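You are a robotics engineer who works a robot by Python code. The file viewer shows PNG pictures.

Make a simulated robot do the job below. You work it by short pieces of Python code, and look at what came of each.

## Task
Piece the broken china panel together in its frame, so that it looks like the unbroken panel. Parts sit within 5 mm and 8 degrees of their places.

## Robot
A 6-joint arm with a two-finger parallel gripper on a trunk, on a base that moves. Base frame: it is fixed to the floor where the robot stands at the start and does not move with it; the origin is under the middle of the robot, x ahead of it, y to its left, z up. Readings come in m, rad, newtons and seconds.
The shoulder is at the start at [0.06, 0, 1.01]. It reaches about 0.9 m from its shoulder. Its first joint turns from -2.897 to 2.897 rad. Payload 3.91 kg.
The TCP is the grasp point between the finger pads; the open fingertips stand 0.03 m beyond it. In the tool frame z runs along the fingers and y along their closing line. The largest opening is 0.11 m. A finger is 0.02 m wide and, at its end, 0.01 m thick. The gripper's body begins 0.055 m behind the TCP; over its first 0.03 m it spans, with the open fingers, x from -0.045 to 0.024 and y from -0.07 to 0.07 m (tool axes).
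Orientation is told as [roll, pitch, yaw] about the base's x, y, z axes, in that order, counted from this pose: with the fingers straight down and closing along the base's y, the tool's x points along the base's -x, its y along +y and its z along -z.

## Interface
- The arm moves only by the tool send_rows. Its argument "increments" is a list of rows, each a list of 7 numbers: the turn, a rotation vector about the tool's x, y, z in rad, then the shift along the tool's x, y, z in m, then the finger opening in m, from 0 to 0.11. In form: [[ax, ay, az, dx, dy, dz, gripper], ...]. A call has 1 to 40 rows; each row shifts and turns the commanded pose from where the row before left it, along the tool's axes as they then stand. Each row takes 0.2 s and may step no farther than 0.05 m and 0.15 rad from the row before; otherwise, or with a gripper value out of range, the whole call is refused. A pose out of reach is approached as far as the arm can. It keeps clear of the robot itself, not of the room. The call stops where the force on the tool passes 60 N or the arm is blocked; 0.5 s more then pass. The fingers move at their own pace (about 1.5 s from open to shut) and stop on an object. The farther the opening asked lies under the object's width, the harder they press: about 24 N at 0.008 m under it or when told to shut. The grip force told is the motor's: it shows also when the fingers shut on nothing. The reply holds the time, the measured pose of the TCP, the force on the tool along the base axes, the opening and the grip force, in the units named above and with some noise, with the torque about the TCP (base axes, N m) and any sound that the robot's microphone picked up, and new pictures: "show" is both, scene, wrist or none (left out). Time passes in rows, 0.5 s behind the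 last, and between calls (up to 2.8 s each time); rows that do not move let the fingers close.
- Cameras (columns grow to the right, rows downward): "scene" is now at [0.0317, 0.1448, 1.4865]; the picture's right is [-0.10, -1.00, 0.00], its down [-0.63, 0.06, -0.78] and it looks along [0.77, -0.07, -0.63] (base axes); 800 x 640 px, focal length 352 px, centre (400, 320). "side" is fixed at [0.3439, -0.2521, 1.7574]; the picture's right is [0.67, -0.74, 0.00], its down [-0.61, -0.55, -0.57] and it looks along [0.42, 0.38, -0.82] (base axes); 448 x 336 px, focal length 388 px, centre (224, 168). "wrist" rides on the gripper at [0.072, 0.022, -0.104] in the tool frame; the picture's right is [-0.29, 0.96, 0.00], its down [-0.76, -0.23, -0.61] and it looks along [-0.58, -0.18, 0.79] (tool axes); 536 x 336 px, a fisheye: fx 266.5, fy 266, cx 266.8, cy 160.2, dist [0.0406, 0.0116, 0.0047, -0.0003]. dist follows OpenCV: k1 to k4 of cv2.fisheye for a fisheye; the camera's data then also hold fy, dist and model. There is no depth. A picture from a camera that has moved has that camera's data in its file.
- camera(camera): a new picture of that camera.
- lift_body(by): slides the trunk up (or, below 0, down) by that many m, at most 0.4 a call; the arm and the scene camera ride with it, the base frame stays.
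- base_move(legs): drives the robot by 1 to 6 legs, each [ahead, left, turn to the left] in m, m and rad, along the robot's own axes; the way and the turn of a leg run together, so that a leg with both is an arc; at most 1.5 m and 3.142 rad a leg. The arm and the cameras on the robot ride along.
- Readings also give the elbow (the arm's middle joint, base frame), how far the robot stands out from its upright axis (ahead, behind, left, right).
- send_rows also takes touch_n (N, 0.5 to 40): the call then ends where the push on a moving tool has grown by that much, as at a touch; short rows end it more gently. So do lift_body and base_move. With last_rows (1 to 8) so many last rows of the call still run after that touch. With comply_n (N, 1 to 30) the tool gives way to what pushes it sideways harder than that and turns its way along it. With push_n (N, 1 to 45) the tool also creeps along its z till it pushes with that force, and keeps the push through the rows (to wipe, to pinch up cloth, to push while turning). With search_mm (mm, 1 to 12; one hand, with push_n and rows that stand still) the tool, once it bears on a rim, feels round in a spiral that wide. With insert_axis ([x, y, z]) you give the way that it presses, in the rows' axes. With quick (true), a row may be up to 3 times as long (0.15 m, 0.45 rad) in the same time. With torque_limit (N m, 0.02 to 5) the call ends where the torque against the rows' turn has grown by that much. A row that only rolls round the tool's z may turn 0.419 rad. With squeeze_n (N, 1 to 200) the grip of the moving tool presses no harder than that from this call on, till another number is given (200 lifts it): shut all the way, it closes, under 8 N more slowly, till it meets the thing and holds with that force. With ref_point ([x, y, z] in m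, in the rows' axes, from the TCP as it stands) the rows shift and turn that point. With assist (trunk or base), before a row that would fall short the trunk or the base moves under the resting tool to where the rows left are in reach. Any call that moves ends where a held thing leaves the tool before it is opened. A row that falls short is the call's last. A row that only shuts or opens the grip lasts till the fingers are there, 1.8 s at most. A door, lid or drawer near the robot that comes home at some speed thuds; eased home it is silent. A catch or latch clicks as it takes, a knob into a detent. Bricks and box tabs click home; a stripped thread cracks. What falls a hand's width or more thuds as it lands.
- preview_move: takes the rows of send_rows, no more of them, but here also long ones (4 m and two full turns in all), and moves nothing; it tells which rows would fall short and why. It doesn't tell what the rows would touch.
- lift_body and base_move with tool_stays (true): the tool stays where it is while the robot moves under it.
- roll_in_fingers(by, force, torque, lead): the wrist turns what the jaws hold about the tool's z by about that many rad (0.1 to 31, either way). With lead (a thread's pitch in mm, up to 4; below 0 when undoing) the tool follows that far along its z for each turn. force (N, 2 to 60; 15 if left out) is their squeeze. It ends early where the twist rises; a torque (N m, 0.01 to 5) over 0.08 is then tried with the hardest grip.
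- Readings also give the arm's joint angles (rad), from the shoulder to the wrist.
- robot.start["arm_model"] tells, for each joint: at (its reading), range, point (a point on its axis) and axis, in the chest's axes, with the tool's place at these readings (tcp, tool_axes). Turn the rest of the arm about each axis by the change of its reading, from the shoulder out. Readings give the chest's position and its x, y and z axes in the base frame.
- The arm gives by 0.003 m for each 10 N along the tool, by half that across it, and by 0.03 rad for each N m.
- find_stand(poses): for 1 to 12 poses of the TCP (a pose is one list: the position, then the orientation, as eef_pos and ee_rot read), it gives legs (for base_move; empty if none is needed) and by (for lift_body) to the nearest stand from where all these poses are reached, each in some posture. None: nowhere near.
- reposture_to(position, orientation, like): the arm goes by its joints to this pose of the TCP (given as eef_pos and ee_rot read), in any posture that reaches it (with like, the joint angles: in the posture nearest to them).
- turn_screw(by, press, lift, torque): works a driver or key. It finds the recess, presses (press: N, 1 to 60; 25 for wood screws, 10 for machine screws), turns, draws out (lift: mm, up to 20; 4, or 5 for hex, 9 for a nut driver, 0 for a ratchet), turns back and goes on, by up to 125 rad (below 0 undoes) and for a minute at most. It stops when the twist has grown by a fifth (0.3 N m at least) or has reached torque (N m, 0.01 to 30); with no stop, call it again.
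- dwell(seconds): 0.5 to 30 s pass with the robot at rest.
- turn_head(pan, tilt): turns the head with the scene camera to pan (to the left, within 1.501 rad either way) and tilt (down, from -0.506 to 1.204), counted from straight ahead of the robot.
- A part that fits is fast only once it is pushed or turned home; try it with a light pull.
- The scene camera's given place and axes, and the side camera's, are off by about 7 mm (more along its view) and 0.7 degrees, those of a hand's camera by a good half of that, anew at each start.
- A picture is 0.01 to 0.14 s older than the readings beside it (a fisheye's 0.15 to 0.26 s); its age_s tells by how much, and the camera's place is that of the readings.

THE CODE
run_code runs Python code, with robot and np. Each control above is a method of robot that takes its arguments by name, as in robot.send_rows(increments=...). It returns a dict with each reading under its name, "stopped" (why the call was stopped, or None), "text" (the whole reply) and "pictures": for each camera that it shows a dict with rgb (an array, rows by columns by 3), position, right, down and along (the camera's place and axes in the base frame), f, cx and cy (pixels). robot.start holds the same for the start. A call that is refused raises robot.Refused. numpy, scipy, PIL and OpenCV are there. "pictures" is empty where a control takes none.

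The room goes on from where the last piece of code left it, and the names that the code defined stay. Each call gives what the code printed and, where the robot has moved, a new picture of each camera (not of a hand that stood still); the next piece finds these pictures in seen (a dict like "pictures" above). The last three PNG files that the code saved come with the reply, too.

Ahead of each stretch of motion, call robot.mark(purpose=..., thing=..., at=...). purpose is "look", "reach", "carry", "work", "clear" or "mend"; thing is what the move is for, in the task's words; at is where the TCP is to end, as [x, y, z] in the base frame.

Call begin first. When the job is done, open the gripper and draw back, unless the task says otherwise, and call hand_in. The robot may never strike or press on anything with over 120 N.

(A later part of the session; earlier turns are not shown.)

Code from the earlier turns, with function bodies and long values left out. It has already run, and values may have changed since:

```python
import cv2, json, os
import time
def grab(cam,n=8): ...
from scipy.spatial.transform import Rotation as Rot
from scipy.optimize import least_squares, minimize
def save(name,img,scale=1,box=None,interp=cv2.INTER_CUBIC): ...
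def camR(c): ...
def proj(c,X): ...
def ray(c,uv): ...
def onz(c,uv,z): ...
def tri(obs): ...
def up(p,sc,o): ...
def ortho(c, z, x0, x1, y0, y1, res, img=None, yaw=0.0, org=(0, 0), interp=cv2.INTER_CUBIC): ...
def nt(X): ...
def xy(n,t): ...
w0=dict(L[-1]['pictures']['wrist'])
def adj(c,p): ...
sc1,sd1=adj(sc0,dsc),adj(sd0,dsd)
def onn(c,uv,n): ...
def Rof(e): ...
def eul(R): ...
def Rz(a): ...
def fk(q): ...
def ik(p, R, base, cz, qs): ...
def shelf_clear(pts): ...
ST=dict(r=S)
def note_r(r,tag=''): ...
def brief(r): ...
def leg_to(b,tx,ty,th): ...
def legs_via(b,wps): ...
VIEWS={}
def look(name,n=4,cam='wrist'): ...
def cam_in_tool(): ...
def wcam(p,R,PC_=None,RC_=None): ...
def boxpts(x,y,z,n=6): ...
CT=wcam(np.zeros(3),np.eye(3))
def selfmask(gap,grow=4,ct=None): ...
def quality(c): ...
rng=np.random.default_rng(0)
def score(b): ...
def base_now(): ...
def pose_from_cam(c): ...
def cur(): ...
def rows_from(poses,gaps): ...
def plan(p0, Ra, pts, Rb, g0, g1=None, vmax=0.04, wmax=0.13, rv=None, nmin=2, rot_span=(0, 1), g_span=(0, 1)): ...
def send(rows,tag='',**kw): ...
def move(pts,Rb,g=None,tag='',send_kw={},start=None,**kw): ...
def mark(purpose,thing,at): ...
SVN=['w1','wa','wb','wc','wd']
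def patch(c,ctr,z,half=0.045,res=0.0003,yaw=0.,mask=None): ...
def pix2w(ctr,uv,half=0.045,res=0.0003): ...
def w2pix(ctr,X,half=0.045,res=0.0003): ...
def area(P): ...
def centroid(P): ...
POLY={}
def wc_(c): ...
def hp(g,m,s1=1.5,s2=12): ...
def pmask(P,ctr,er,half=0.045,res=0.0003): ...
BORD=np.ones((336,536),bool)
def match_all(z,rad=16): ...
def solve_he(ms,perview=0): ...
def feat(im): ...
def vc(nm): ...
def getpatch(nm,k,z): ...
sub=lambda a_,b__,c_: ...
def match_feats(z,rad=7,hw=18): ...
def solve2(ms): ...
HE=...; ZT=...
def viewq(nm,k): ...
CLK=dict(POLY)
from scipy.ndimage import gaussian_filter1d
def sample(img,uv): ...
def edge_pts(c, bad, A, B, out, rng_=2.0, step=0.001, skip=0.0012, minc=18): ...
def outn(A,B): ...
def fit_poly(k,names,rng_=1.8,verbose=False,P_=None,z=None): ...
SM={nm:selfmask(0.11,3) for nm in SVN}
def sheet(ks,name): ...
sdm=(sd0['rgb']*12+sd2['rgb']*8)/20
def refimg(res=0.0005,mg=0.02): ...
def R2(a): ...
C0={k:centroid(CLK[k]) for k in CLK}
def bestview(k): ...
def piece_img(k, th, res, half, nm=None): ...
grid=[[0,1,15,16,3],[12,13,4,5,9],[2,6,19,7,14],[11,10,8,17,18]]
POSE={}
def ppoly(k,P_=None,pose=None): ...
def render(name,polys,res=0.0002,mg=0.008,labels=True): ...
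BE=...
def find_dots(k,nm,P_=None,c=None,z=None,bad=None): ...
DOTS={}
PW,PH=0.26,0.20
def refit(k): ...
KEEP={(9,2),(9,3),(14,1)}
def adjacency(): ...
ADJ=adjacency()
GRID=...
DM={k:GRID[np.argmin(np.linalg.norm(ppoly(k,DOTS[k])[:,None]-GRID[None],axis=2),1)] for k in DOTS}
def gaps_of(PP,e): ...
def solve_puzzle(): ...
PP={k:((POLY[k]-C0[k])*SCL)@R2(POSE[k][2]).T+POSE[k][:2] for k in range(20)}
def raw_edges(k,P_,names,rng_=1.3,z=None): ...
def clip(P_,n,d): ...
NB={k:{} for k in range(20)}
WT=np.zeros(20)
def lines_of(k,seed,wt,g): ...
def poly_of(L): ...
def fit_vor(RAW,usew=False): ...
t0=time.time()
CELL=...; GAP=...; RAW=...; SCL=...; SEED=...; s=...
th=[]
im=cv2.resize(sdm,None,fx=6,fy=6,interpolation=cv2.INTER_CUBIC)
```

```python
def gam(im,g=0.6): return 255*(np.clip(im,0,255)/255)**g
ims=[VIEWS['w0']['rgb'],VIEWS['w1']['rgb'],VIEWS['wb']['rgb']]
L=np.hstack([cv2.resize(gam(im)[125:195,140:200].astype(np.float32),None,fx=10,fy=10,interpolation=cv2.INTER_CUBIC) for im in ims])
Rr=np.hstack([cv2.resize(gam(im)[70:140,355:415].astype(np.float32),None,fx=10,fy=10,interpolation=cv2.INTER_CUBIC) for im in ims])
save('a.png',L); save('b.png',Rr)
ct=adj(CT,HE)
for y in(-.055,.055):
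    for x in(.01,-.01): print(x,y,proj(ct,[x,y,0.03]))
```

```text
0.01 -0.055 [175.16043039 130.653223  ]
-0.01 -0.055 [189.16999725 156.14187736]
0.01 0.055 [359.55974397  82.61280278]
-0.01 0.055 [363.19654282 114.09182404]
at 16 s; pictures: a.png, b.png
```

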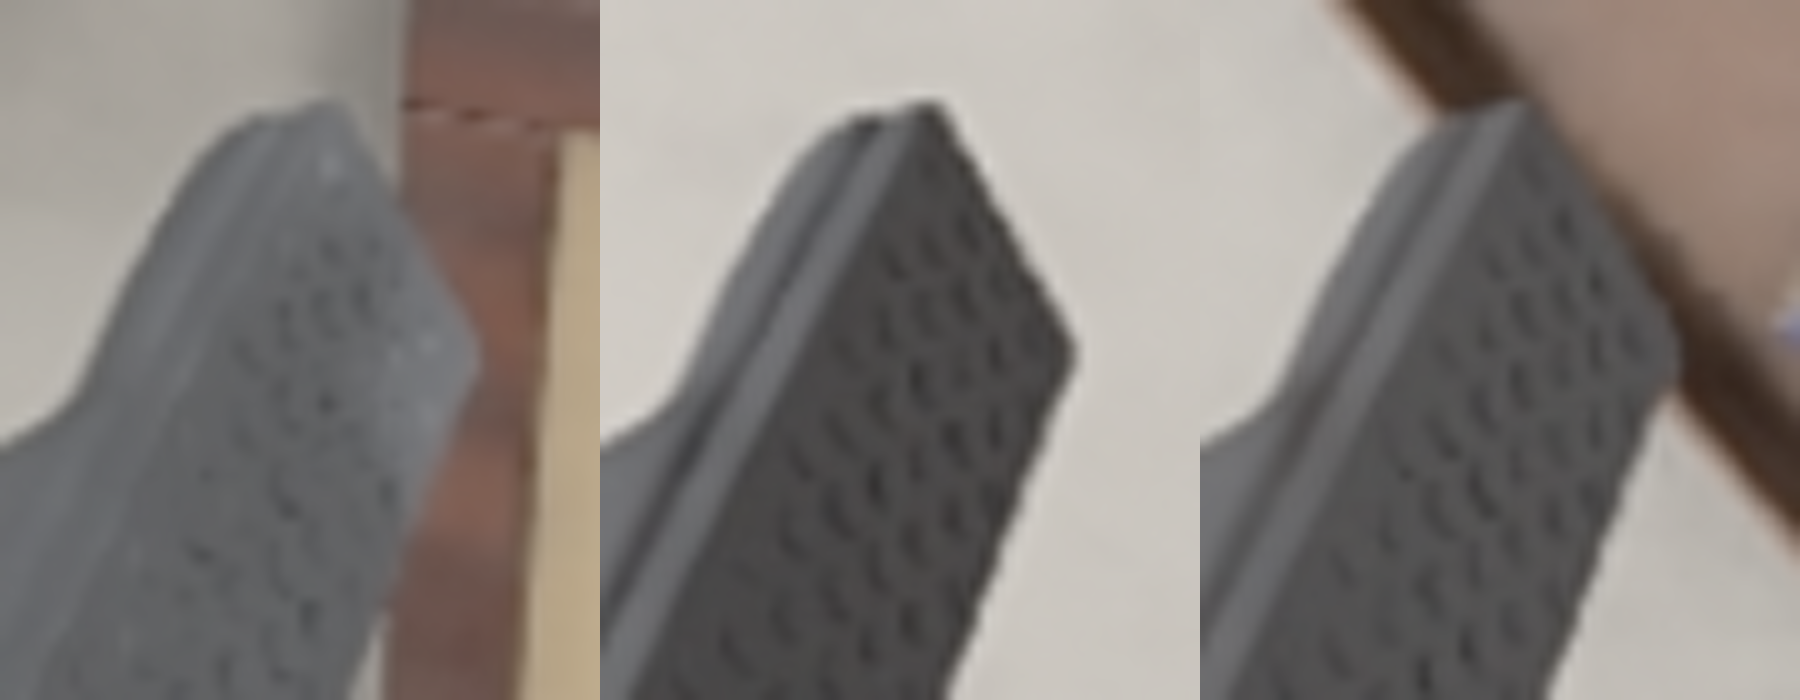

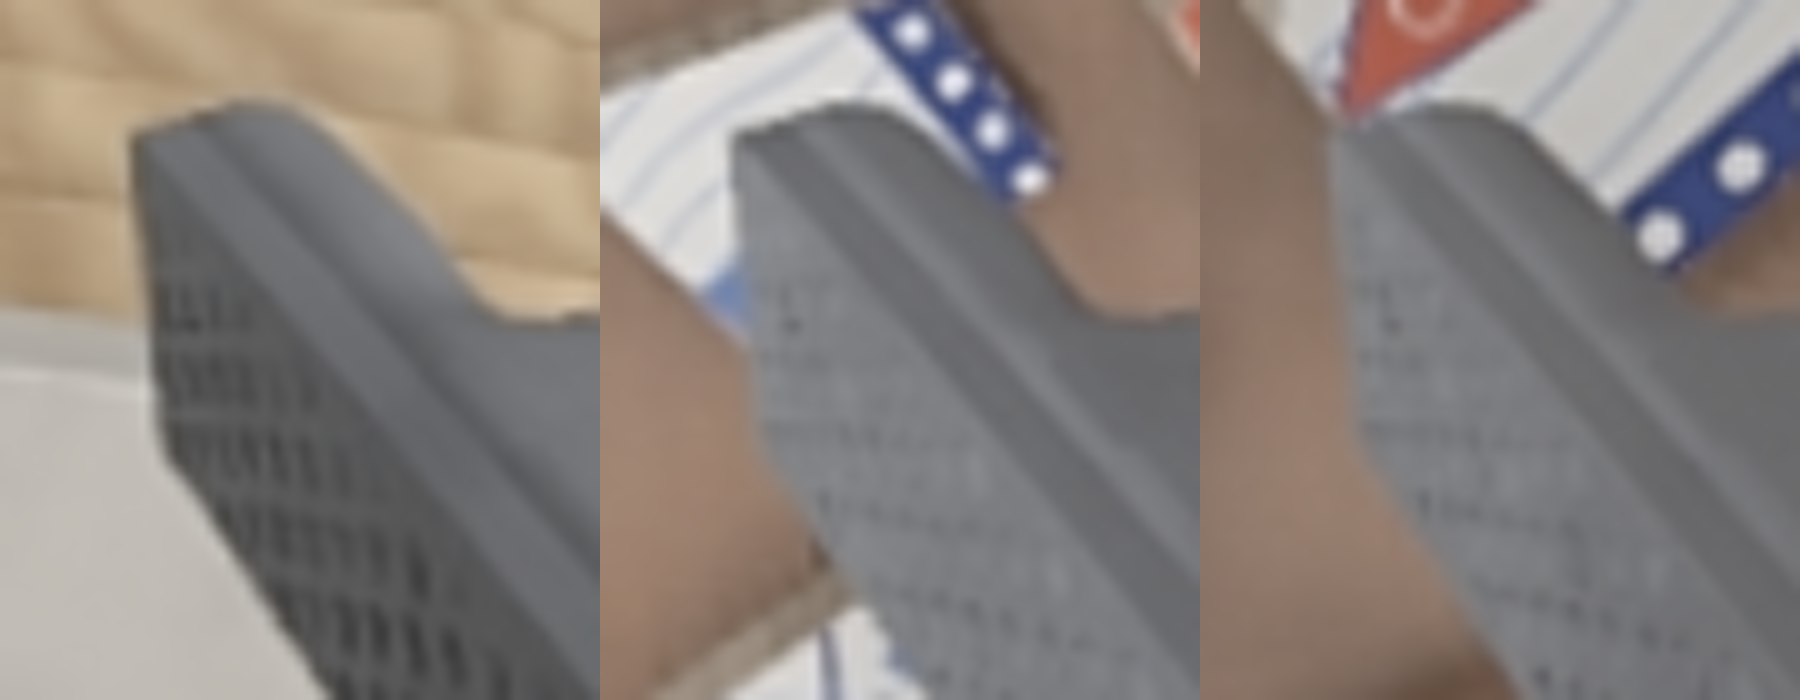

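```python
CC={k:centroid(CELL[k]) for k in range(20)}
LOC={k:CELL[k]-CC[k] for k in range(20)}         # outline about its centroid, panel axes
TRAY={}
for k in range(20):
    TRAY[k]=np.r_[centroid(POLY[k]),-POSE[k][2]]   # world = R2(th)@loc + c
def wpoly(k,ps): return LOC[k]@R2(ps[2]).T+ps[:2]
def support(P_,x0,sgn,hw=0.01,tol=0.00025):
    Q_=clip(clip(P_,np.array([1.,0]),x0+hw),np.array([-1.,0]),-(x0-hw))
    y=(Q_[:,1]*sgn).max(); S_=clip(Q_,np.array([0,-sgn*1.]),-(y-tol))
    return y*sgn,S_[:,0].min(),S_[:,0].max()
def grasps(k):
    out=[]; P0=LOC[k]; n=len(P0)
    for i in range(n):
        o=outn(P0[i],P0[(i+1)%n]); ang=np.arctan2(o[1],o[0]); P_=P0@R2(np.pi/2-ang).T   # edge i faces +y
        best=None
        for x0 in np.arange(-0.014,0.0141,0.0005):
            y1,a1,b1=support(P_,x0,1); y2,a2,b2=support(P_,x0,-1)
            if b1-a1<0.006 or abs(y1-P_[i,1])>1e-5: continue
            j=np.argmin(P_[:,1]); vin=abs(P_[j,0]-x0)<0.01
            xm=P_[j,0] if vin else (a2+b2)/2
            # slope of the shard's side at the far pad
            e=(j if (P_[j,0]<x0) else j-1)%n
            if not vin:
                for e in range(n):
                    A,B=P_[e],P_[(e+1)%n]
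                    if outn(A,B)[1]<0 and min(A[0],B[0])<=xm<=max(A[0],B[0]): break
            sl=0 if vin else np.degrees(np.arccos(-outn(P_[e],P_[(e+1)%n])[1]))
            mar=min(xm-a1,b1-xm)
            sc=min(mar,0.005)*1000-0.35*abs(xm)*1000-0.25*abs((a1+b1)/2)*1000+0.15*(b1-a1)*1000-0.25*sl
            if best is None or sc>best['sc']: best=dict(k=k,e=i,ang=ang,x0=x0,yc=(y1+y2)/2,w=y1-y2,fl=(a1,b1),xm=xm,sl=sl,mar=mar,sc=sc)
        if best: out.append(best)
    return sorted(out,key=lambda g:-g['sc'])
GR={k:grasps(k) for k in range(20)}
for k in range(20):
    print(k,' | '.join('e%d a%.0f w%.0f x0 %.1f fl(%.0f,%.0f) v%.1f sl%.0f sc%.1f'%(g['e'],np.degrees(g['ang']),g['w']*1e3,g['x0']*1e3,g['fl'][0]*1e3,g['fl'][1]*1e3,g['xm']*1e3,g['sl'],g['sc']) for g in GR[k][:4]))
def fingers(g,open_=0.0,th=0.010):
    R=R2(g['ang']-np.pi/2); out=[]
    for s_ in(1,-1):
        y0=g['yc']+s_*(g['w']/2); y1=y0+s_*(th+open_)
        out.append(np.array([[g['x0']-.01,y0],[g['x0']+.01,y0],[g['x0']+.01,y1],[g['x0']-.01,y1]])@R.T)
    return out
im=np.full((5*230,5*330,3),255,np.uint8)
for ri,row in enumerate(grid):
    for ci,k in enumerate(row):
        tp=lambda P_:np.round(np.c_[P_[:,0]*2800+165+ci*330,140+ri*280-P_[:,1]*2800]).astype(np.int32)
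        cv2.polylines(im,[tp(LOC[k])],True,(0,0,0),2); cv2.putText(im,str(k),tuple(tp(np.zeros((1,2)))[0]),0,0.8,(0,0,0),2); cv2.circle(im,tuple(tp(np.zeros((1,2)))[0]),3,(0,0,0),-1)
        for g,col in zip(GR[k],[(255,0,0),(0,160,0),(0,0,255)]):
            for F in fingers(g): cv2.polylines(im,[tp(F)],True,col,2)
save('a.png',im)
```

```text
0 e3 a-180 w56 x0 -1.5 fl(-11,9) v-6.4 sl0 sc5.4 | e1 a4 w56 x0 -8.0 fl(-18,2) v0.3 sl4 sc1.5 | e2 a90 w53 x0 9.0 fl(-1,19) v-0.2 sl9 sc-0.7 | e4 a-81 w53 x0 -9.0 fl(-18,1) v0.2 sl9 sc-0.7
1 e3 a13 w48 x0 0.0 fl(-10,10) v2.6 sl0 sc7.1 | e1 a-117 w48 x0 0.0 fl(-10,10) v-3.8 sl0 sc6.7 | e0 a-176 w48 x0 9.0 fl(-1,19) v-0.2 sl9 sc-0.7 | e2 a-50 w73 x0 4.5 fl(-5,6) v6.2 sl0 sc-1.2
2 e2 a3 w51 x0 5.0 fl(-5,15) v10.0 sl0 sc3.2 | e4 a-180 w51 x0 7.5 fl(-2,18) v-0.2 sl3 sc2.6 | e0 a-114 w51 x0 -6.5 fl(-16,4) v-11.3 sl0 sc2.4 | e3 a86 w47 x0 -9.5 fl(-19,1) v0.2 sl20 sc-4.2
3 e0 a-166 w54 x0 7.5 fl(-2,18) v12.6 sl0 sc1.6 | e3 a90 w45 x0 -13.0 fl(-23,-3) v-17.9 sl0 sc-1.5 | e1 a-79 w41 x0 -9.0 fl(-19,1) v0.4 sl11 sc-1.6 | e2 a-0 w50 x0 9.5 fl(-0,16) v-0.0 sl14 sc-2.6
4 e0 a-134 w72 x0 -0.5 fl(-10,9) v0.0 sl0 sc7.7 | e5 a130 w56 x0 -5.0 fl(-6,5) v-1.0 sl0 sc6.2 | e1 a-76 w52 x0 3.0 fl(-7,13) v7.9 sl0 sc4.5 | e2 a-19 w50 x0 -4.0 fl(-14,6) v-8.7 sl0 sc4.0
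5 e1 a72 w54 x0 0.0 fl(-10,10) v0.9 sl0 sc7.7 | e4 a-57 w53 x0 0.0 fl(-10,10) v-2.8 sl0 sc7.0 | e2 a161 w58 x0 5.0 fl(-5,15) v9.7 sl0 sc3.3 | e0 a23 w64 x0 6.0 fl(-2,16) v-0.1 sl0 sc3.1
6 e5 a-39 w63 x0 0.0 fl(-10,10) v1.6 sl0 sc7.4 | e0 a46 w72 x0 1.5 fl(-8,11) v4.5 sl0 sc5.9 | e3 a-177 w56 x0 -8.5 fl(-18,2) v0.0 sl5 sc1.1 | e1 a92 w56 x0 8.5 fl(-1,18) v-0.1 sl5 sc1.0
7 e0 a123 w40 x0 -3.0 fl(-13,7) v-7.9 sl0 sc4.5 | e3 a-22 w40 x0 3.0 fl(-7,13) v8.1 sl0 sc4.3 | e4 a52 w66 x0 -3.0 fl(-4,6) v-4.7 sl0 sc-1.4 | e1 a-174 w43 x0 -9.5 fl(-19,1) v0.3 sl29 sc-6.4
8 e4 a-156 w51 x0 0.0 fl(-10,10) v0.6 sl0 sc7.8 | e2 a62 w56 x0 2.0 fl(-8,12) v7.0 sl0 sc5.1 | e1 a-3 w50 x0 9.5 fl(-0,20) v-0.3 sl27 sc-6.0 | e0 a-90 w59 x0 -9.5 fl(-19,1) v0.3 sl28 sc-6.2
9 e4 a-0 w56 x0 0.0 fl(-10,10) v-0.7 sl0 sc7.7 | e2 a-128 w67 x0 9.0 fl(-1,10) v1.5 sl0 sc2.4 | e3 a-106 w63 x0 -9.0 fl(-19,1) v-13.6 sl0 sc1.0 | e5 a101 w64 x0 11.5 fl(2,22) v16.2 sl0 sc-0.5
10 e2 a24 w68 x0 1.5 fl(-8,12) v6.2 sl0 sc5.5 | e0 a169 w73 x0 -9.0 fl(-19,1) v-14.0 sl0 sc0.8 | e1 a-90 w49 x0 9.0 fl(-1,19) v-0.0 sl7 sc-0.1 | e3 a97 w49 x0 -9.0 fl(-19,1) v0.0 sl7 sc-0.1
11 e2 a66 w58 x0 -3.0 fl(-13,7) v-8.1 sl0 sc4.4 | e3 a-180 w49 x0 9.5 fl(-0,20) v14.2 sl0 sc0.6 | e1 a-11 w46 x0 9.0 fl(-1,19) v-0.4 sl11 sc-1.5 | e0 a-90 w54 x0 -9.5 fl(-19,1) v0.2 sl24 sc-5.1
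12 e2 a12 w57 x0 8.5 fl(-1,19) v13.4 sl0 sc1.2 | e4 a-180 w57 x0 -10.0 fl(-20,0) v-16.1 sl0 sc-1.4 | e3 a99 w45 x0 -9.0 fl(-19,1) v0.4 sl12 sc-1.9 | e0 a-94 w45 x0 9.0 fl(-1,19) v-0.4 sl12 sc-1.9
13 e4 a63 w52 x0 0.0 fl(-10,10) v-2.3 sl0 sc7.2 | e1 a-168 w51 x0 0.0 fl(-10,10) v3.1 sl0 sc6.9 | e3 a-12 w54 x0 -5.5 fl(-15,5) v-10.1 sl0 sc3.1 | e2 a-88 w59 x0 7.0 fl(-3,17) v15.6 sl0 sc-2.8
14 e2 a-71 w61 x0 0.0 fl(-10,10) v1.0 sl0 sc7.7 | e1 a-135 w69 x0 0.0 fl(-10,10) v-4.6 sl0 sc6.4 | e0 a158 w57 x0 -0.5 fl(-10,10) v-5.2 sl0 sc6.0 | e4 a74 w64 x0 -1.5 fl(-11,9) v-6.5 sl0 sc5.4
15 e0 a90 w47 x0 8.5 fl(-1,19) v-0.1 sl5 sc0.9 | e2 a-85 w47 x0 -8.5 fl(-18,2) v0.1 sl5 sc0.9 | e1 a-167 w58 x0 10.0 fl(0,20) v14.7 sl0 sc0.3 | e3 a-9 w58 x0 -12.0 fl(-22,-2) v-16.7 sl0 sc-0.8
16 e4 a14 w58 x0 0.5 fl(-9,11) v5.4 sl0 sc6.0 | e2 a-108 w64 x0 -2.5 fl(-12,8) v-7.5 sl0 sc4.7 | e0 a171 w60 x0 -4.0 fl(-14,6) v-8.8 sl0 sc3.9 | e1 a-149 w60 x0 -9.5 fl(-6,1) v0.1 sl17 sc-3.6
17 e0 a45 w72 x0 1.5 fl(-8,12) v-0.4 sl0 sc7.4 | e5 a-19 w58 x0 -1.5 fl(-11,9) v-6.6 sl0 sc5.2 | e4 a-90 w60 x0 8.0 fl(-2,18) v13.1 sl0 sc1.3 | e1 a83 w59 x0 9.0 fl(-1,13) v-0.0 sl7 sc-0.2
18 e0 a161 w54 x0 -8.5 fl(-18,2) v-13.4 sl0 sc1.2 | e3 a109 w52 x0 10.5 fl(1,21) v15.5 sl0 sc-0.1 | e1 a-90 w47 x0 9.5 fl(-0,20) v-0.1 sl19 sc-3.7 | e2 a-0 w50 x0 -9.5 fl(-19,1) v0.1 sl19 sc-3.9
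19 e1 a6 w57 x0 4.0 fl(-6,14) v3.0 sl0 sc5.9 | e0 a-39 w65 x0 3.5 fl(-6,14) v4.6 sl0 sc5.5 | e5 a-118 w45 x0 3.5 fl(-6,14) v8.2 sl0 sc4.2 | e3 a104 w58 x0 1.5 fl(-8,11) v7.4 sl0 sc4.0
at 16 s; pictures: a.png
```

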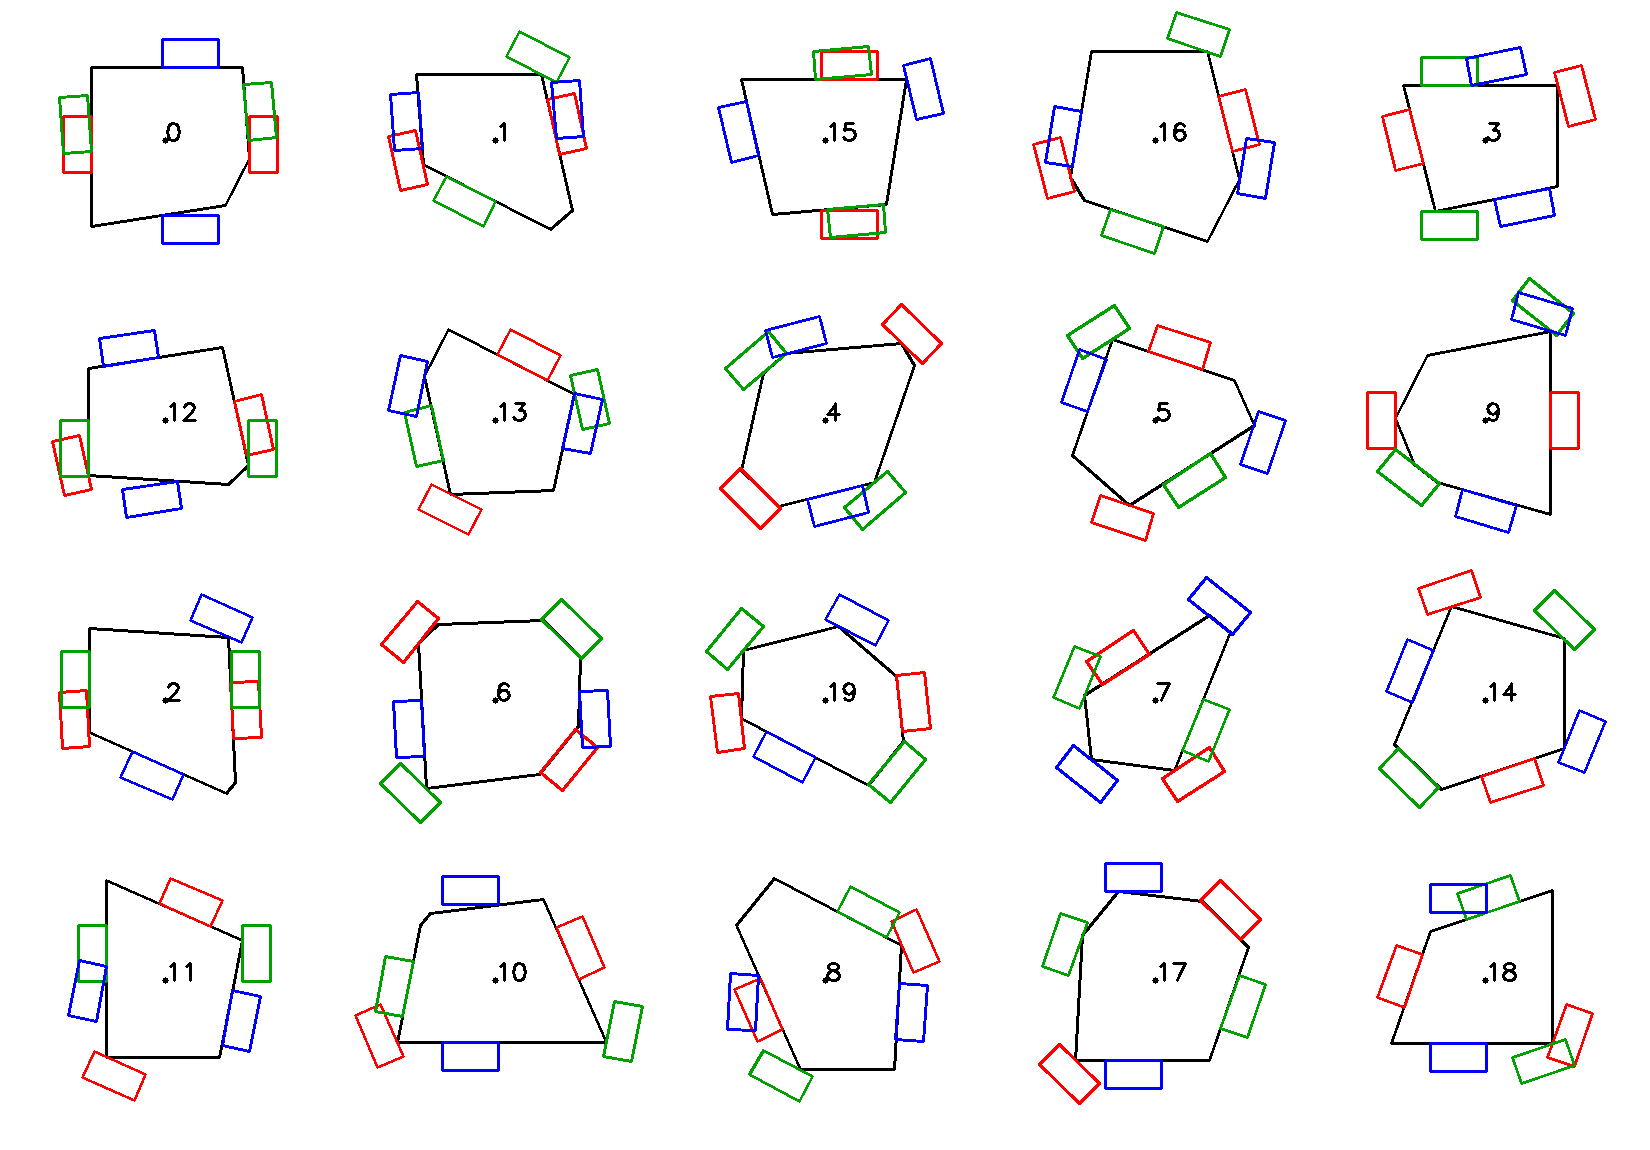

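```python
def poly_sep(P_,Q_):
    # separation of two convex polygons (below 0: overlap)
    best=-9
    for A_,B_ in((P_,Q_),(Q_,P_)):
        d=np.roll(A_,-1,0)-A_; n=np.c_[d[:,1],-d[:,0]]/np.linalg.norm(d,axis=1)[:,None]
        best=max(best,((B_@n.T).min(0)-(A_*n).sum(1)).max())
    return best
def ccw(P_): return P_ if area(P_)>0 else P_[::-1]
NRM={k:{i:outn(CELL[k][i],CELL[k][(i+1)%len(CELL[k])]) for i in range(len(CELL[k]))} for k in range(20)}
BLK={k:[(g,{l for l in range(20) if l!=k and any(poly_sep(ccw(F+CC[k]),CELL[l])<0.001 for F in fingers(g,0.004))}) for g in GR[k] if g['sc']>0.8] for k in range(20)}
U=np.array([[np.cos(a),np.sin(a)] for a in np.radians(np.arange(0,360,3))])
from functools import lru_cache
@lru_cache(None)
def stepinfo(k,placed):
    nb=[NRM[k][i] for i,l in NB[k].items() if l in placed]; rim=[NRM[k][i] for i in BE.get(k,{})]
    gain=lambda N:1. if not N else max(0,(-U@np.array(N).T).min(1).max())
    free=[g['e'] for g,b_ in BLK[k] if not (b_&placed)]
    return gain(nb+rim),gain(nb),free,len(nb)+len(rim)
REL={k:set(NB[k].values())|set().union(*[b_ for g,b_ in BLK[k]]) for k in range(20)}
def cost(o):
    c=0;pl=set()
    for j,k in enumerate(o):
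        ga,gn,free,nc=stepinfo(k,frozenset(pl&REL[k]))
        c-=min(ga,0.6)+2*np.sqrt(min(gn,0.6))+(0.3 if free else 0)
        if nc<2: c+=1.0
        pl.add(k)
    return c
bestall=[]
for rep in range(6):
    o=[3]+list(rng.permutation([k for k in range(20) if k!=3])); c=cost(o)
    for it in range(25000):
        T=0.5*(1-it/25000)+0.01; o2=o.copy(); x=o2.pop(rng.integers(1,20)); o2.insert(rng.integers(1,20),x); c2=cost(o2)
        if c2<c or rng.random()<np.exp((c-c2)/T): o,c=o2,c2
    bestall.append((c,[int(x) for x in o]))
def show(o):
    pl=set(); print(round(cost(o),2),o); s_=''
    for k in o:
        ga,gn,free,nc=stepinfo(k,frozenset(pl&REL[k])); s_+='%d:%.2f/%.2f%s  '%(k,ga,gn,free); pl.add(k)
    print('   ',s_)
for c,o in sorted(bestall)[:4]: show(o)
show([3,16,15,1,0,9,5,4,13,12,14,7,19,6,2,18,17,8,10,11]); show([3,9,14,18,16,5,7,17,15,4,19,8,1,13,6,10,0,12,2,11])
```

```text
-38.51 [3, 9, 16, 11, 15, 14, 7, 5, 4, 1, 19, 13, 6, 2, 10, 12, 0, 8, 17, 18]
    3:0.71/1.00[0]  9:0.63/1.00[4]  16:0.50/0.93[]  11:0.71/1.00[2]  15:0.63/1.00[0, 2]  14:0.79/1.00[0]  7:0.79/0.79[]  5:0.41/0.41[]  4:0.53/0.53[]  1:0.33/0.85[]  19:0.64/0.64[]  13:0.78/0.78[]  6:0.68/0.68[]  2:0.00/0.50[]  10:0.05/0.80[]  12:0.00/0.58[]  0:0.00/0.73[]  8:0.00/0.31[]  17:0.00/0.41[]  18:0.00/0.90[]  
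-38.51 [3, 9, 16, 15, 14, 11, 7, 5, 4, 1, 13, 19, 6, 2, 10, 12, 0, 8, 17, 18]
    3:0.71/1.00[0]  9:0.63/1.00[4]  16:0.50/0.93[]  15:0.63/1.00[0, 2]  14:0.79/1.00[0]  11:0.71/1.00[2]  7:0.79/0.79[]  5:0.41/0.41[]  4:0.53/0.53[]  1:0.33/0.85[]  13:0.78/0.78[]  19:0.64/0.64[]  6:0.68/0.68[]  2:0.00/0.50[]  10:0.05/0.80[]  12:0.00/0.58[]  0:0.00/0.73[]  8:0.00/0.31[]  17:0.00/0.41[]  18:0.00/0.90[]  
-38.44 [3, 9, 14, 16, 7, 15, 5, 11, 4, 19, 1, 17, 13, 8, 6, 18, 10, 2, 12, 0]
    3:0.71/1.00[0]  9:0.63/1.00[4]  14:0.79/1.00[0]  16:0.50/0.93[]  7:0.79/0.79[]  15:0.63/1.00[0, 2]  5:0.41/0.41[]  11:0.71/1.00[2]  4:0.53/0.53[]  19:0.64/0.64[]  1:0.33/0.85[]  17:0.00/0.67[]  13:0.78/0.78[]  8:0.22/0.83[]  6:0.41/0.41[]  18:0.00/0.90[]  10:0.00/0.29[]  2:0.00/0.50[]  12:0.00/0.58[]  0:0.00/0.73[]  
-38.3 [3, 9, 14, 11, 16, 7, 15, 5, 4, 19, 17, 8, 18, 6, 10, 2, 13, 12, 1, 0]
    3:0.71/1.00[0]  9:0.63/1.00[4]  14:0.79/1.00[0]  11:0.71/1.00[2]  16:0.50/0.93[]  7:0.79/0.79[]  15:0.63/1.00[0, 2]  5:0.41/0.41[]  4:0.53/0.53[]  19:0.64/0.64[]  17:0.00/0.67[]  8:0.22/0.83[]  18:0.00/0.90[]  6:0.74/0.74[]  10:0.00/0.29[]  2:0.00/0.50[]  13:0.78/0.78[]  12:0.00/0.58[]  1:0.00/0.41[]  0:0.00/0.73[]  
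-34.16 [3, 16, 15, 1, 0, 9, 5, 4, 13, 12, 14, 7, 19, 6, 2, 18, 17, 8, 10, 11]
    3:0.71/1.00[0]  16:0.78/1.00[]  15:0.63/1.00[0, 2]  1:0.78/1.00[]  0:0.02/1.00[]  9:0.22/0.90[]  5:0.91/0.91[]  4:0.24/0.24[]  13:0.10/0.10[]  12:0.10/0.71[]  14:0.79/1.00[0]  7:0.29/0.29[]  19:0.64/0.64[]  6:0.38/0.38[]  2:0.00/0.74[]  18:0.00/1.00[0]  17:0.00/0.16[]  8:0.00/0.30[]  10:0.00/0.52[]  11:0.00/0.78[]  
-36.7 [3, 9, 14, 18, 16, 5, 7, 17, 15, 4, 19, 8, 1, 13, 6, 10, 0, 12, 2, 11]
    3:0.71/1.00[0]  9:0.63/1.00[4]  14:0.79/1.00[0]  18:0.00/1.00[0]  16:0.50/0.93[]  5:0.91/0.91[]  7:0.29/0.29[]  17:0.05/0.61[]  15:0.63/1.00[0, 2]  4:0.53/0.53[]  19:0.31/0.31[]  8:0.22/0.83[]  1:0.33/0.85[]  13:0.78/0.78[]  6:0.41/0.41[]  10:0.00/0.80[]  0:0.00/0.96[]  12:0.00/0.28[]  2:0.00/0.43[]  11:0.00/0.78[]
at 16 s; pictures: none, as the robot has not moved
```

```python
ORDER=[3,9,14,16,7,15,5,4,19,17,8,18,1,13,6,10,2,12,0,11]; show(ORDER)
TH=0.012
from scipy.ndimage import map_coordinates
def T_of(ps):
    # ps = x,y,z,theta,tilt x,tilt y (tilts about the axes of the frame that it is given in)
    return np.array(ps[:3]),Rot.from_rotvec([ps[4],ps[5],0]).as_matrix()@Rz(ps[3])
def to3(ps,X,dz=0.):
    p,R=T_of(ps); X=np.asarray(X); return np.concatenate([X[...,:2],np.full(X.shape[:-1]+(1,),dz)],-1)@R.T+p
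TRES=0.0003; THALF=0.048
_a=np.arange(-THALF,THALF+TRES/2,TRES); TG=np.stack(np.meshgrid(_a,_a),-1)
def inside(P_,X):
    d=np.roll(P_,-1,0)-P_; n=np.c_[d[:,1],-d[:,0]]/np.linalg.norm(d,axis=1)[:,None]
    return -(X@n.T-(P_*n).sum(1)).max(-1)
TPL={}
def make_tpl(k,c,bad,ps,scale=1.):
    uv=proj(c,to3(ps,TG*scale)); im=sample(c['rgb'].astype(np.float32),uv)
    ok=sample((~(bad|BORD)).astype(np.float32),uv)>0.99; ok&=(uv[...,0]>2)&(uv[...,0]<533)&(uv[...,1]>2)&(uv[...,1]<333)
    din=inside(LOC[k],TG); g=cv2.GaussianBlur(im,(0,0),1.2)
    gx=cv2.Sobel(g,cv2.CV_32F,1,0)/8; gy=cv2.Sobel(g,cv2.CV_32F,0,1)/8
    lx,ly=gx.mean(2),gy.mean(2); mag=np.hypot(lx,ly)
    good=(din>0.0018)&(cv2.erode(ok.astype(np.uint8),np.ones((9,9)))>0)&(mag>4)
    yy,xx=np.nonzero(good); nx,ny=lx[yy,xx]/mag[yy,xx],ly[yy,xx]/mag[yy,xx]
    m0=mag[yy,xx]; mp=map_coordinates(mag,[yy+ny,xx+nx],order=1); mm=map_coordinates(mag,[yy-ny,xx-nx],order=1)
    pk=(m0>=mp)&(m0>mm); off=0.5*(mm-mp)/np.minimum(mm-2*m0+mp,-1e-6)
    X=np.c_[xx+nx*off,yy+ny*off][pk]*TRES-THALF; N=np.c_[nx,ny][pk]; W=m0[pk]
    o=np.argsort(-W); key=np.floor(X[o]/0.0011).astype(int); _,ii=np.unique(key[:,0]*1000+key[:,1],return_index=True); o=o[ii]
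    TPL[k]=dict(im=im,ok=ok,X=X[o],N=N[o],W=np.minimum(W[o]/14,1))
def edgels(k,skip=()):
    X=[];N=[];E=[]; P_=LOC[k]
    for i in range(len(P_)):
        if i in BE.get(k,{}) or i in skip: continue
        A,B=P_[i],P_[(i+1)%len(P_)]; L=np.linalg.norm(B-A); n=max(2,int((L-0.0024)/0.0008)); s_=np.linspace(min(.0012/L,.35),1-min(.0012/L,.35),n)
        X.append(A+(B-A)*s_[:,None]); N.append(np.tile(outn(A,B),(n,1)))
    X=np.concatenate(X) if X else np.zeros((0,2)); N=np.concatenate(N) if N else np.zeros((0,2)); t=TPL[k]
    return np.r_[X,t['X']],np.r_[N,t['N']],np.r_[np.zeros(len(X)),np.ones(len(t['X']))],np.r_[np.ones(len(X)),t['W']*0.6]
def search(c,bad,X3,N3,pol,rng_,minc=9):
    u=proj(c,X3); T3=np.cross(N3,[0,0,1.]) if N3.shape[1]==3 else N3[:,3:]; N3=N3[:,:3]
    tg=proj(c,X3+T3*1e-4)-u; tg/=np.linalg.norm(tg,axis=1,keepdims=True)
    nr=np.stack([tg[:,1],-tg[:,0]],1); nr*=np.sign(((proj(c,X3+N3*1e-4)-u)*nr).sum(1))[:,None]
    ds=np.arange(-rng_-1.5,rng_+1.51,0.25); U_=u[:,None]+ds[None,:,None]*nr[:,None]; H_,W_=bad.shape; Ui=np.round(U_).astype(int)
    ok=((Ui[...,0]>0)&(Ui[...,0]<W_-1)&(Ui[...,1]>0)&(Ui[...,1]<H_-1)&~bad[np.clip(Ui[...,1],0,H_-1),np.clip(Ui[...,0],0,W_-1)]).all(1)
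    img=c['rgb'].astype(np.float32); pr=(sample(img,U_)*2+sample(img,U_+tg[:,None]*0.5)+sample(img,U_-tg[:,None]*0.5))/4
    d=gaussian_filter1d(pr,1.8,axis=1,order=1,mode='nearest')*4
    g=np.where(pol[:,None]!=0,d.mean(2)*pol[:,None],np.linalg.norm(d,axis=2)/np.sqrt(3))
    ismax=np.zeros(g.shape,bool); ismax[:,1:-1]=(g[:,1:-1]>=g[:,2:])&(g[:,1:-1]>g[:,:-2]); ismax&=abs(ds)<=rng_
    sc=np.where(ismax,g*np.exp(-0.5*(ds/rng_)**2),-1); j=np.clip(np.argmax(sc,1),1,len(ds)-2); ii=np.arange(len(u))
    a_,b_,c_=g[ii,j-1],g[ii,j],g[ii,j+1]; off=ds[j]+0.25*0.5*(a_-c_)/np.minimum(a_-2*b_+c_,-1e-6)
    ok&=(sc[ii,j]>0)&(b_>minc)
    return u+np.where(ok,off,0)[:,None]*nr,nr,np.where(ok,np.minimum(b_/30,1),0)
def coarse(k,c,bad,ps,rad=0.005,angs=(0,)):
    t=TPL[k]; mt=(inside(LOC[k],TG)>-0.0012)&t['ok']; R_=int(rad/TRES); best=(-1,ps)
    def ft(im,m): return hp(np.log(np.clip(im.mean(2),0,255)+25).astype(np.float32),m,2.5,12)
    A=ft(t['im'],t['ok'])
    for a in angs:
        p2=np.array(ps,float); p2[3]+=a; uv=proj(c,to3(p2,TG)); ok=sample((~(bad|BORD)).astype(np.float32),uv)>0.99
        B=np.pad(ft(sample(c['rgb'].astype(np.float32),uv),ok),R_); Am=(A*mt).astype(np.float32)
        num=cv2.matchTemplate(B,Am,cv2.TM_CCORR); den=np.sqrt(np.maximum(cv2.matchTemplate(B*B,mt.astype(np.float32),cv2.TM_CCORR),1e-9)*np.maximum(cv2.matchTemplate(np.pad(ok,R_).astype(np.float32),Am*Am,cv2.TM_CCORR),1e-9))
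        cc=num/den; iy,ix=np.unravel_index(np.argmax(cc),cc.shape)
        if cc[iy,ix]>best[0]:
            p2[:3]=to3(p2,np.array([ix-R_,iy-R_])*TRES); best=(cc[iy,ix],p2)
    return best[1],best[0]
def track(k,c,bad,ps,sig=(1,1,1e-6,1,1e-6,1e-6),prior=None,rngs=(2.5,1.5,1.2,1.2),skip=()):
    X,N,pol,W=edgels(k,skip); ps=np.array(ps,float); prior=ps.copy() if prior is None else np.array(prior); sig=np.array(sig,float)
    for rg in rngs:
        uv,nr,w=search(c,bad,to3(ps,X),np.c_[N,np.zeros(len(N))]@T_of(ps)[1].T,pol,rg); w=w*W; m=w>0
        if m.sum()<12: return ps,dict(n=int(m.sum()),rms=9,sd=np.ones(6))
        f=lambda p:((proj(c,to3(p,X[m]))-uv[m])*nr[m]).sum(1)
        for it in range(5):
            r0=f(ps); J=np.stack([(f(ps+np.eye(6)[j]*1e-6)-r0)/1e-6 for j in range(6)],1)
            ww=w[m]**2/(1+(r0/(0.25*rg))**2)/0.35**2; H_=J.T@(J*ww[:,None])+np.diag(1/sig**2)
            ps=ps-np.linalg.solve(H_,J.T@(ww*r0)+(ps-prior)/sig**2)
    r0=f(ps)
    return ps,dict(n=int(m.sum()),rms=float(np.median(abs(r0))),sd=np.sqrt(np.diag(np.linalg.inv(H_))),H=H_)
def ps6(p3,z): return np.array([p3[0],p3[1],z,p3[2],0,0])
for k in range(20):
    nm=max(SVN[1:],key=lambda n:viewq(n,k)); make_tpl(k,vc(nm),SM[nm],ps6(TRAY[k],ZT),1/SCL)
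for k,nm in [(6,'wd'),(7,'wd'),(3,'wa'),(13,'wd'),(17,'wb'),(8,'wd')]:
    p=ps6(TRAY[k],ZT); p1,cc=coarse(k,vc(nm),SM[nm],p+[0.002,-0.002,0,0.02,0,0]); p2,inf=track(k,vc(nm),SM[nm],p1,sig=(1,1,.01,1,.03,.03))
    print(k,nm,round(cc,2),np.round((p2-p)*1000,2),inf['n'],round(inf['rms'],2),np.round(inf['sd']*1000,2))
```

```text
-38.13 [3, 9, 14, 16, 7, 15, 5, 4, 19, 17, 8, 18, 1, 13, 6, 10, 2, 12, 0, 11]
    3:0.71/1.00[0]  9:0.63/1.00[4]  14:0.79/1.00[0]  16:0.50/0.93[]  7:0.79/0.79[]  15:0.63/1.00[0, 2]  5:0.41/0.41[]  4:0.53/0.53[]  19:0.64/0.64[]  17:0.00/0.67[]  8:0.22/0.83[]  18:0.00/0.90[]  1:0.33/0.85[]  13:0.78/0.78[]  6:0.41/0.41[]  10:0.00/0.80[]  2:0.00/0.92[]  12:0.00/0.58[]  0:0.00/0.73[]  11:0.00/0.78[]  
6 wd 0.93 [ 0.48 -0.11  0.62 -2.62  4.54 -0.67] 871 0.11 [0.28 0.09 0.39 2.8  3.74 3.52]
7 wd 0.87 [ 6.000e-02 -1.000e-02  9.000e-02  3.930e+00 -9.310e+00  1.015e+01] 494 0.11 [0.24 0.05 0.59 2.47 8.   9.21]
3 wa 0.97 [-0.26  0.06  0.59  3.44  5.62 -0.16] 303 0.06 [0.26 0.11 0.56 3.34 7.73 8.76]
13 wd 0.92 [ 0.38  0.75  1.39 -1.03 -2.88 10.39] 581 0.16 [0.09 0.2  0.37 2.94 5.22 6.23]
17 wb 0.93 [ 0.09  0.44  0.78 -1.11 -4.65 11.53] 673 0.1 [0.11 0.3  0.61 2.75 6.56 6.09]
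8 wd 0.96 [ 0.14  0.16  1.55 -0.35  4.61  1.73] 901 0.02 [ 0.04  0.04  0.27  1.53  8.86 10.31]
at 16 s; pictures: none, as the robot has not moved
```

```python
NAME={3:'top right corner shard (sun)',9:'right border shard (sun)',14:'right border shard (leaf)',18:'bottom right corner shard',16:'top border shard (birds and sun)',
5:'shard with the bud',7:'narrow shard with a stem',17:'shard with the red fish',15:'top border shard (bird)',4:'middle shard (petal and leaf)',19:'middle shard (waves and stem)',8:'shard with the fish tails',
1:'top border shard (lotus)',13:'shard with the lotus',6:'shard with leaf and stem',10:'shard with the blue fish',0:'top left corner shard (tulip)',12:'left border shard (upper leaf)',2:'left border shard (lower leaf)',11:'bottom left corner shard'}
def wrap(a): return (a+np.pi)%(2*np.pi)-np.pi
def getg(k,e): return [g for g in GR[k] if g['e']==e][0]
def grasp_pose(ps,g,sg):
    # ps = x,y,theta of the shard; gives the TCP's x,y and yaw
    a=ps[2]+g['ang']-np.pi/2
    return ps[:2]+R2(a)@[g['x0'],g['yc']],wrap(a+(0 if sg>0 else np.pi))
def tray_clear(k,g,open_,left):
    F=[ccw(f@R2(TRAY[k][2]).T+TRAY[k][:2]) for f in fingers(g,open_/2)]
    return min([(round(poly_sep(f,wpoly(l,TRAY[l]))*1000,1),l) for f in F for l in left if l!=k] or [(99,-1)])
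def move(pts,Rb,g=None,tag='',send_kw={},start=None,still=2,rv=None,**kw):
    p0,Ra=start or cur()
    if np.ndim(pts)==1: pts=[pts]
    poses,gaps=plan(p0,Ra,pts,Rb,ST['g'],g,rv=rv,**kw); rows=rows_from(poses,gaps)
    if g is not None: ST['g']=g
    rows+=[[0,0,0,0,0,0,ST['g']]]*still
    r=send(rows,tag,**send_kw)
    p,R=cur(); er=p-poses[-1][0]; ea=Rot.from_matrix(R@poses[-1][1].T).as_rotvec()
    print('   rows',len(rows),'err mm',np.round(er*1000,2),'deg',np.round(np.degrees(ea),2)); ERR.append((tag,er,ea))
    return r
ERR=[]
PC,RC,_,nn=cam_in_tool(); PC=np.array([0.0722,0.0217,-0.104]); CT=wcam(np.zeros(3),np.eye(3))
k=3; g=getg(3,0); LEFT=set(range(20))
for sg in(1,-1): print(sg,grasp_pose(TRAY[k],g,sg))
print(tray_clear(k,g,0.018,LEFT))
sg=[s_ for s_ in(1,-1) if abs(grasp_pose(TRAY[k],g,s_)[1])<1][0]
pxy,yw=grasp_pose(TRAY[k],g,sg); p=np.r_[pxy,0.8426+0.055]; R=Rof([0,0,yw])
b,cz=base_now(); q,e,pts=ik(p,R,b,cz,ST['r']['joint angles']); print(q,e,shelf_clear(pts))
assert shelf_clear(pts)>0.085 and e<1e-3
mark('reach',NAME[k],np.r_[pxy,0.868])
move([p+[0,0,0.05],p],R,g=round(g['w']+0.018,4),tag='hover3',rot_span=(0,0.9))
h=look('h3'); save('a.png',h['rgb']*1.2,3,(0,0,536,240))
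```

```text
1 (array([1.14313239, 0.35145038]), np.float64(0.2934274728020645))
-1 (array([1.14313239, 0.35145038]), np.float64(-2.8481651807877286))
(np.float64(13.5), 4)
[-5.97362813e-01  6.64701557e-01  0.00000000e+00  1.49670308e+00
 -3.35106969e-04  9.80532939e-01 -1.60018352e+00] 8.120144045617604e-11 0.09099001493593697
t 20.9 stop None pos [1.142, 0.3525, 0.8975] rot [0.001, 0.003, 0.298] F [-0.6, 0.4, -0.7] gap 0.0722 grip 0.1 q [-0.593, 0.665, 0.0, 1.501, -0.002, 0.976, -1.607]
   ['mean force: [-0.29, 0.0, 0.06]', "joints allow a turn about the tool's z of: [4.538, -1.396]"]
   rows 23 err mm [-1.19  0.76 -0.85] deg [0.06 0.19 0.38]
at 21 s; pictures: scene, wrist, side, a.png
```

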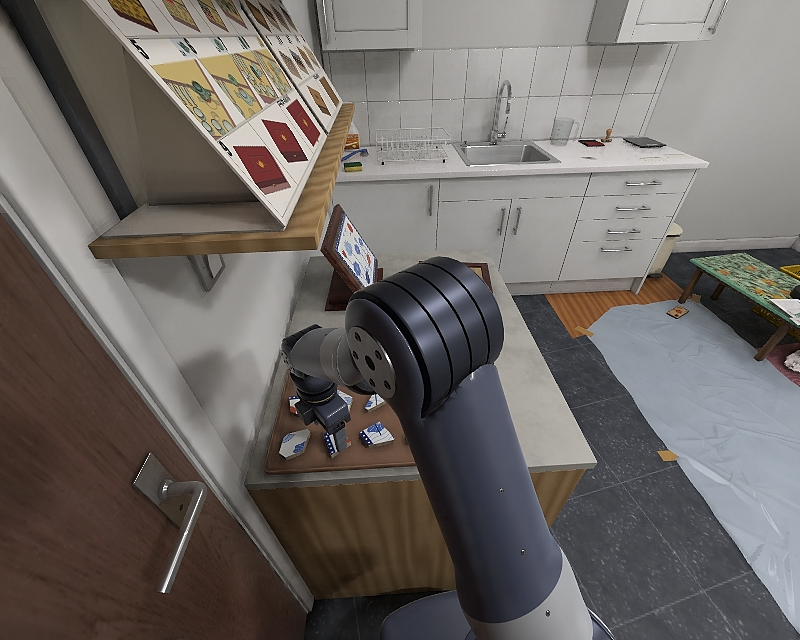

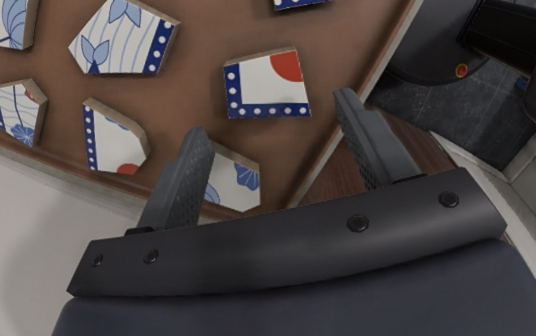

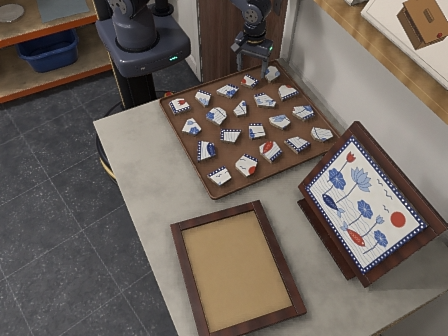

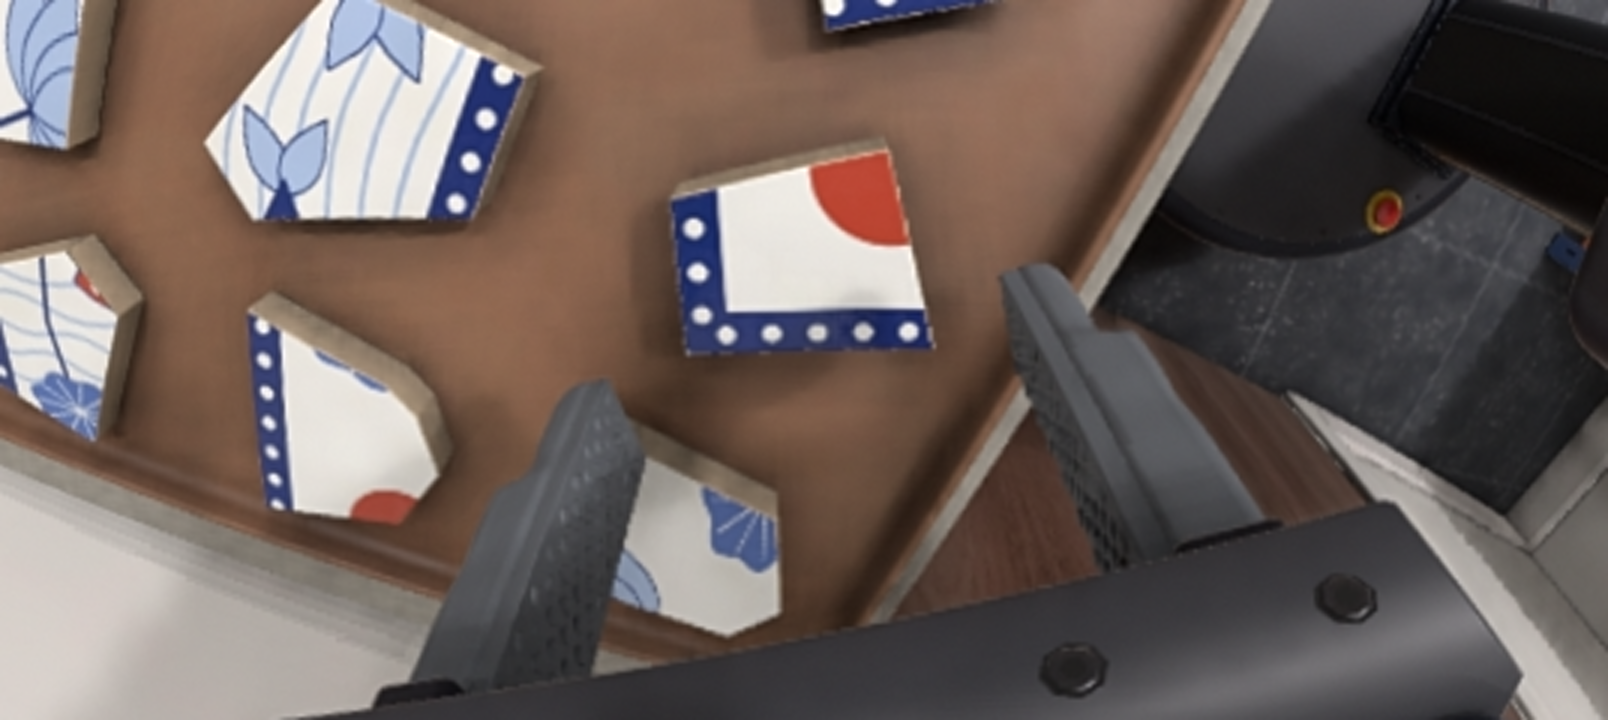

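```python
NOBAD=np.zeros((336,536),bool)
def finger_model(gap,fp,s_):
    dy,hw,zt=fp; y=s_*(gap/2+dy)
    a=np.linspace(-0.008,0.008,14); z=np.linspace(0.027,-0.015,30)
    X=np.r_[np.c_[a,np.full(14,y),np.full(14,zt)],np.c_[np.full(30,-hw),np.full(30,y),z],np.c_[np.full(30,hw),np.full(30,y),z]]
    N=np.r_[np.tile([0,0,1.,1,0,0],(14,1)),np.tile([-1.,0,0,0,0,1],(60,1))]
    return X,N
man={0.11:{(-1,1):(173.1,134.2),(-1,-1):(187.5,160.0),(1,1):(367.5,82.8),(1,-1):(370.7,115.0)},
     0.0722:{(-1,1):up((609,379),3,(0,0)),(-1,-1):up((645,457),3,(0,0)),(1,1):up((999,274),3,(0,0)),(1,-1):up((1012,367),3,(0,0))}}
def f(p):
    ct=adj(CT,np.r_[HE[:3],p[:3]]); r=[]
    for g_,d in man.items():
        for (s_,x),uv in d.items(): r+=list(proj(ct,[x*p[4],s_*(g_/2+p[3]),0.03])-uv)
    return np.array(r)
s=least_squares(f,[0,0,0,0,0.01],x_scale=0.001); print(np.round(s.x*1000,2),np.round(s.fun,2))
HEf=np.r_[HE[:3],s.x[:3]]; FP=np.array([s.x[3],s.x[4],0.03])
def finger_obs(nm,he,fp,rg=1.5):
    v=VIEWS[nm]; ct=adj(CT,he); ct['rgb']=v['rgb']; out=[]
    for s_ in(1,-1):
        X,N=finger_model(v['gap'],fp,s_); uv,nr,w=search(ct,NOBAD,X,N,np.zeros(len(X)),rg,minc=4); out.append((v['gap'],s_,uv,nr,np.minimum(w*2,1)))
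    return out
def fres(FO,he,fp):
    ct=adj(CT,he); return np.concatenate([((proj(ct,finger_model(g_,fp,s_)[0])-uv)*nr).sum(1)*w for g_,s_,uv,nr,w in FO])
for it in range(2):
    FO=sum([finger_obs(nm,HEf,FP) for nm in ('w0','w1','wb','h3')],[])
    s=least_squares(lambda p:np.r_[fres(FO,p[:6],np.r_[p[6:8],0.03])/0.3,(p[:3]-HE[:3])/0.002],np.r_[HEf,FP[:2]],loss='cauchy',x_scale=0.001)
    HEf=s.x[:6].copy(); FP[:2]=s.x[6:8]; print(np.round(s.x*1000,2),np.round(np.sqrt(np.diag(np.linalg.inv(s.jac.T@s.jac)))*1000,2),np.median(abs(s.fun))*.3)
```

```text
[-1.05 -1.42 10.09 -0.24  9.44] [-0.13 -0.34 -0.39 -0.87  0.09  0.82 -0.06  0.06 -0.54 -0.78  0.5  -0.01
 -0.31  0.44  0.71  0.52]
[ 2.42  0.53 -3.8  -1.38 -0.6   7.85  0.49  9.83] [1.22 1.24 0.65 0.19 0.17 0.28 0.1  0.03] 0.09789882668100584
[ 3.24  1.58 -3.99 -1.54 -0.46  7.7   0.54  9.86] [1.34 1.19 0.62 0.18 0.18 0.26 0.09 0.03] 0.09962640200007375
at 21 s; pictures: none, as the robot has not moved
```

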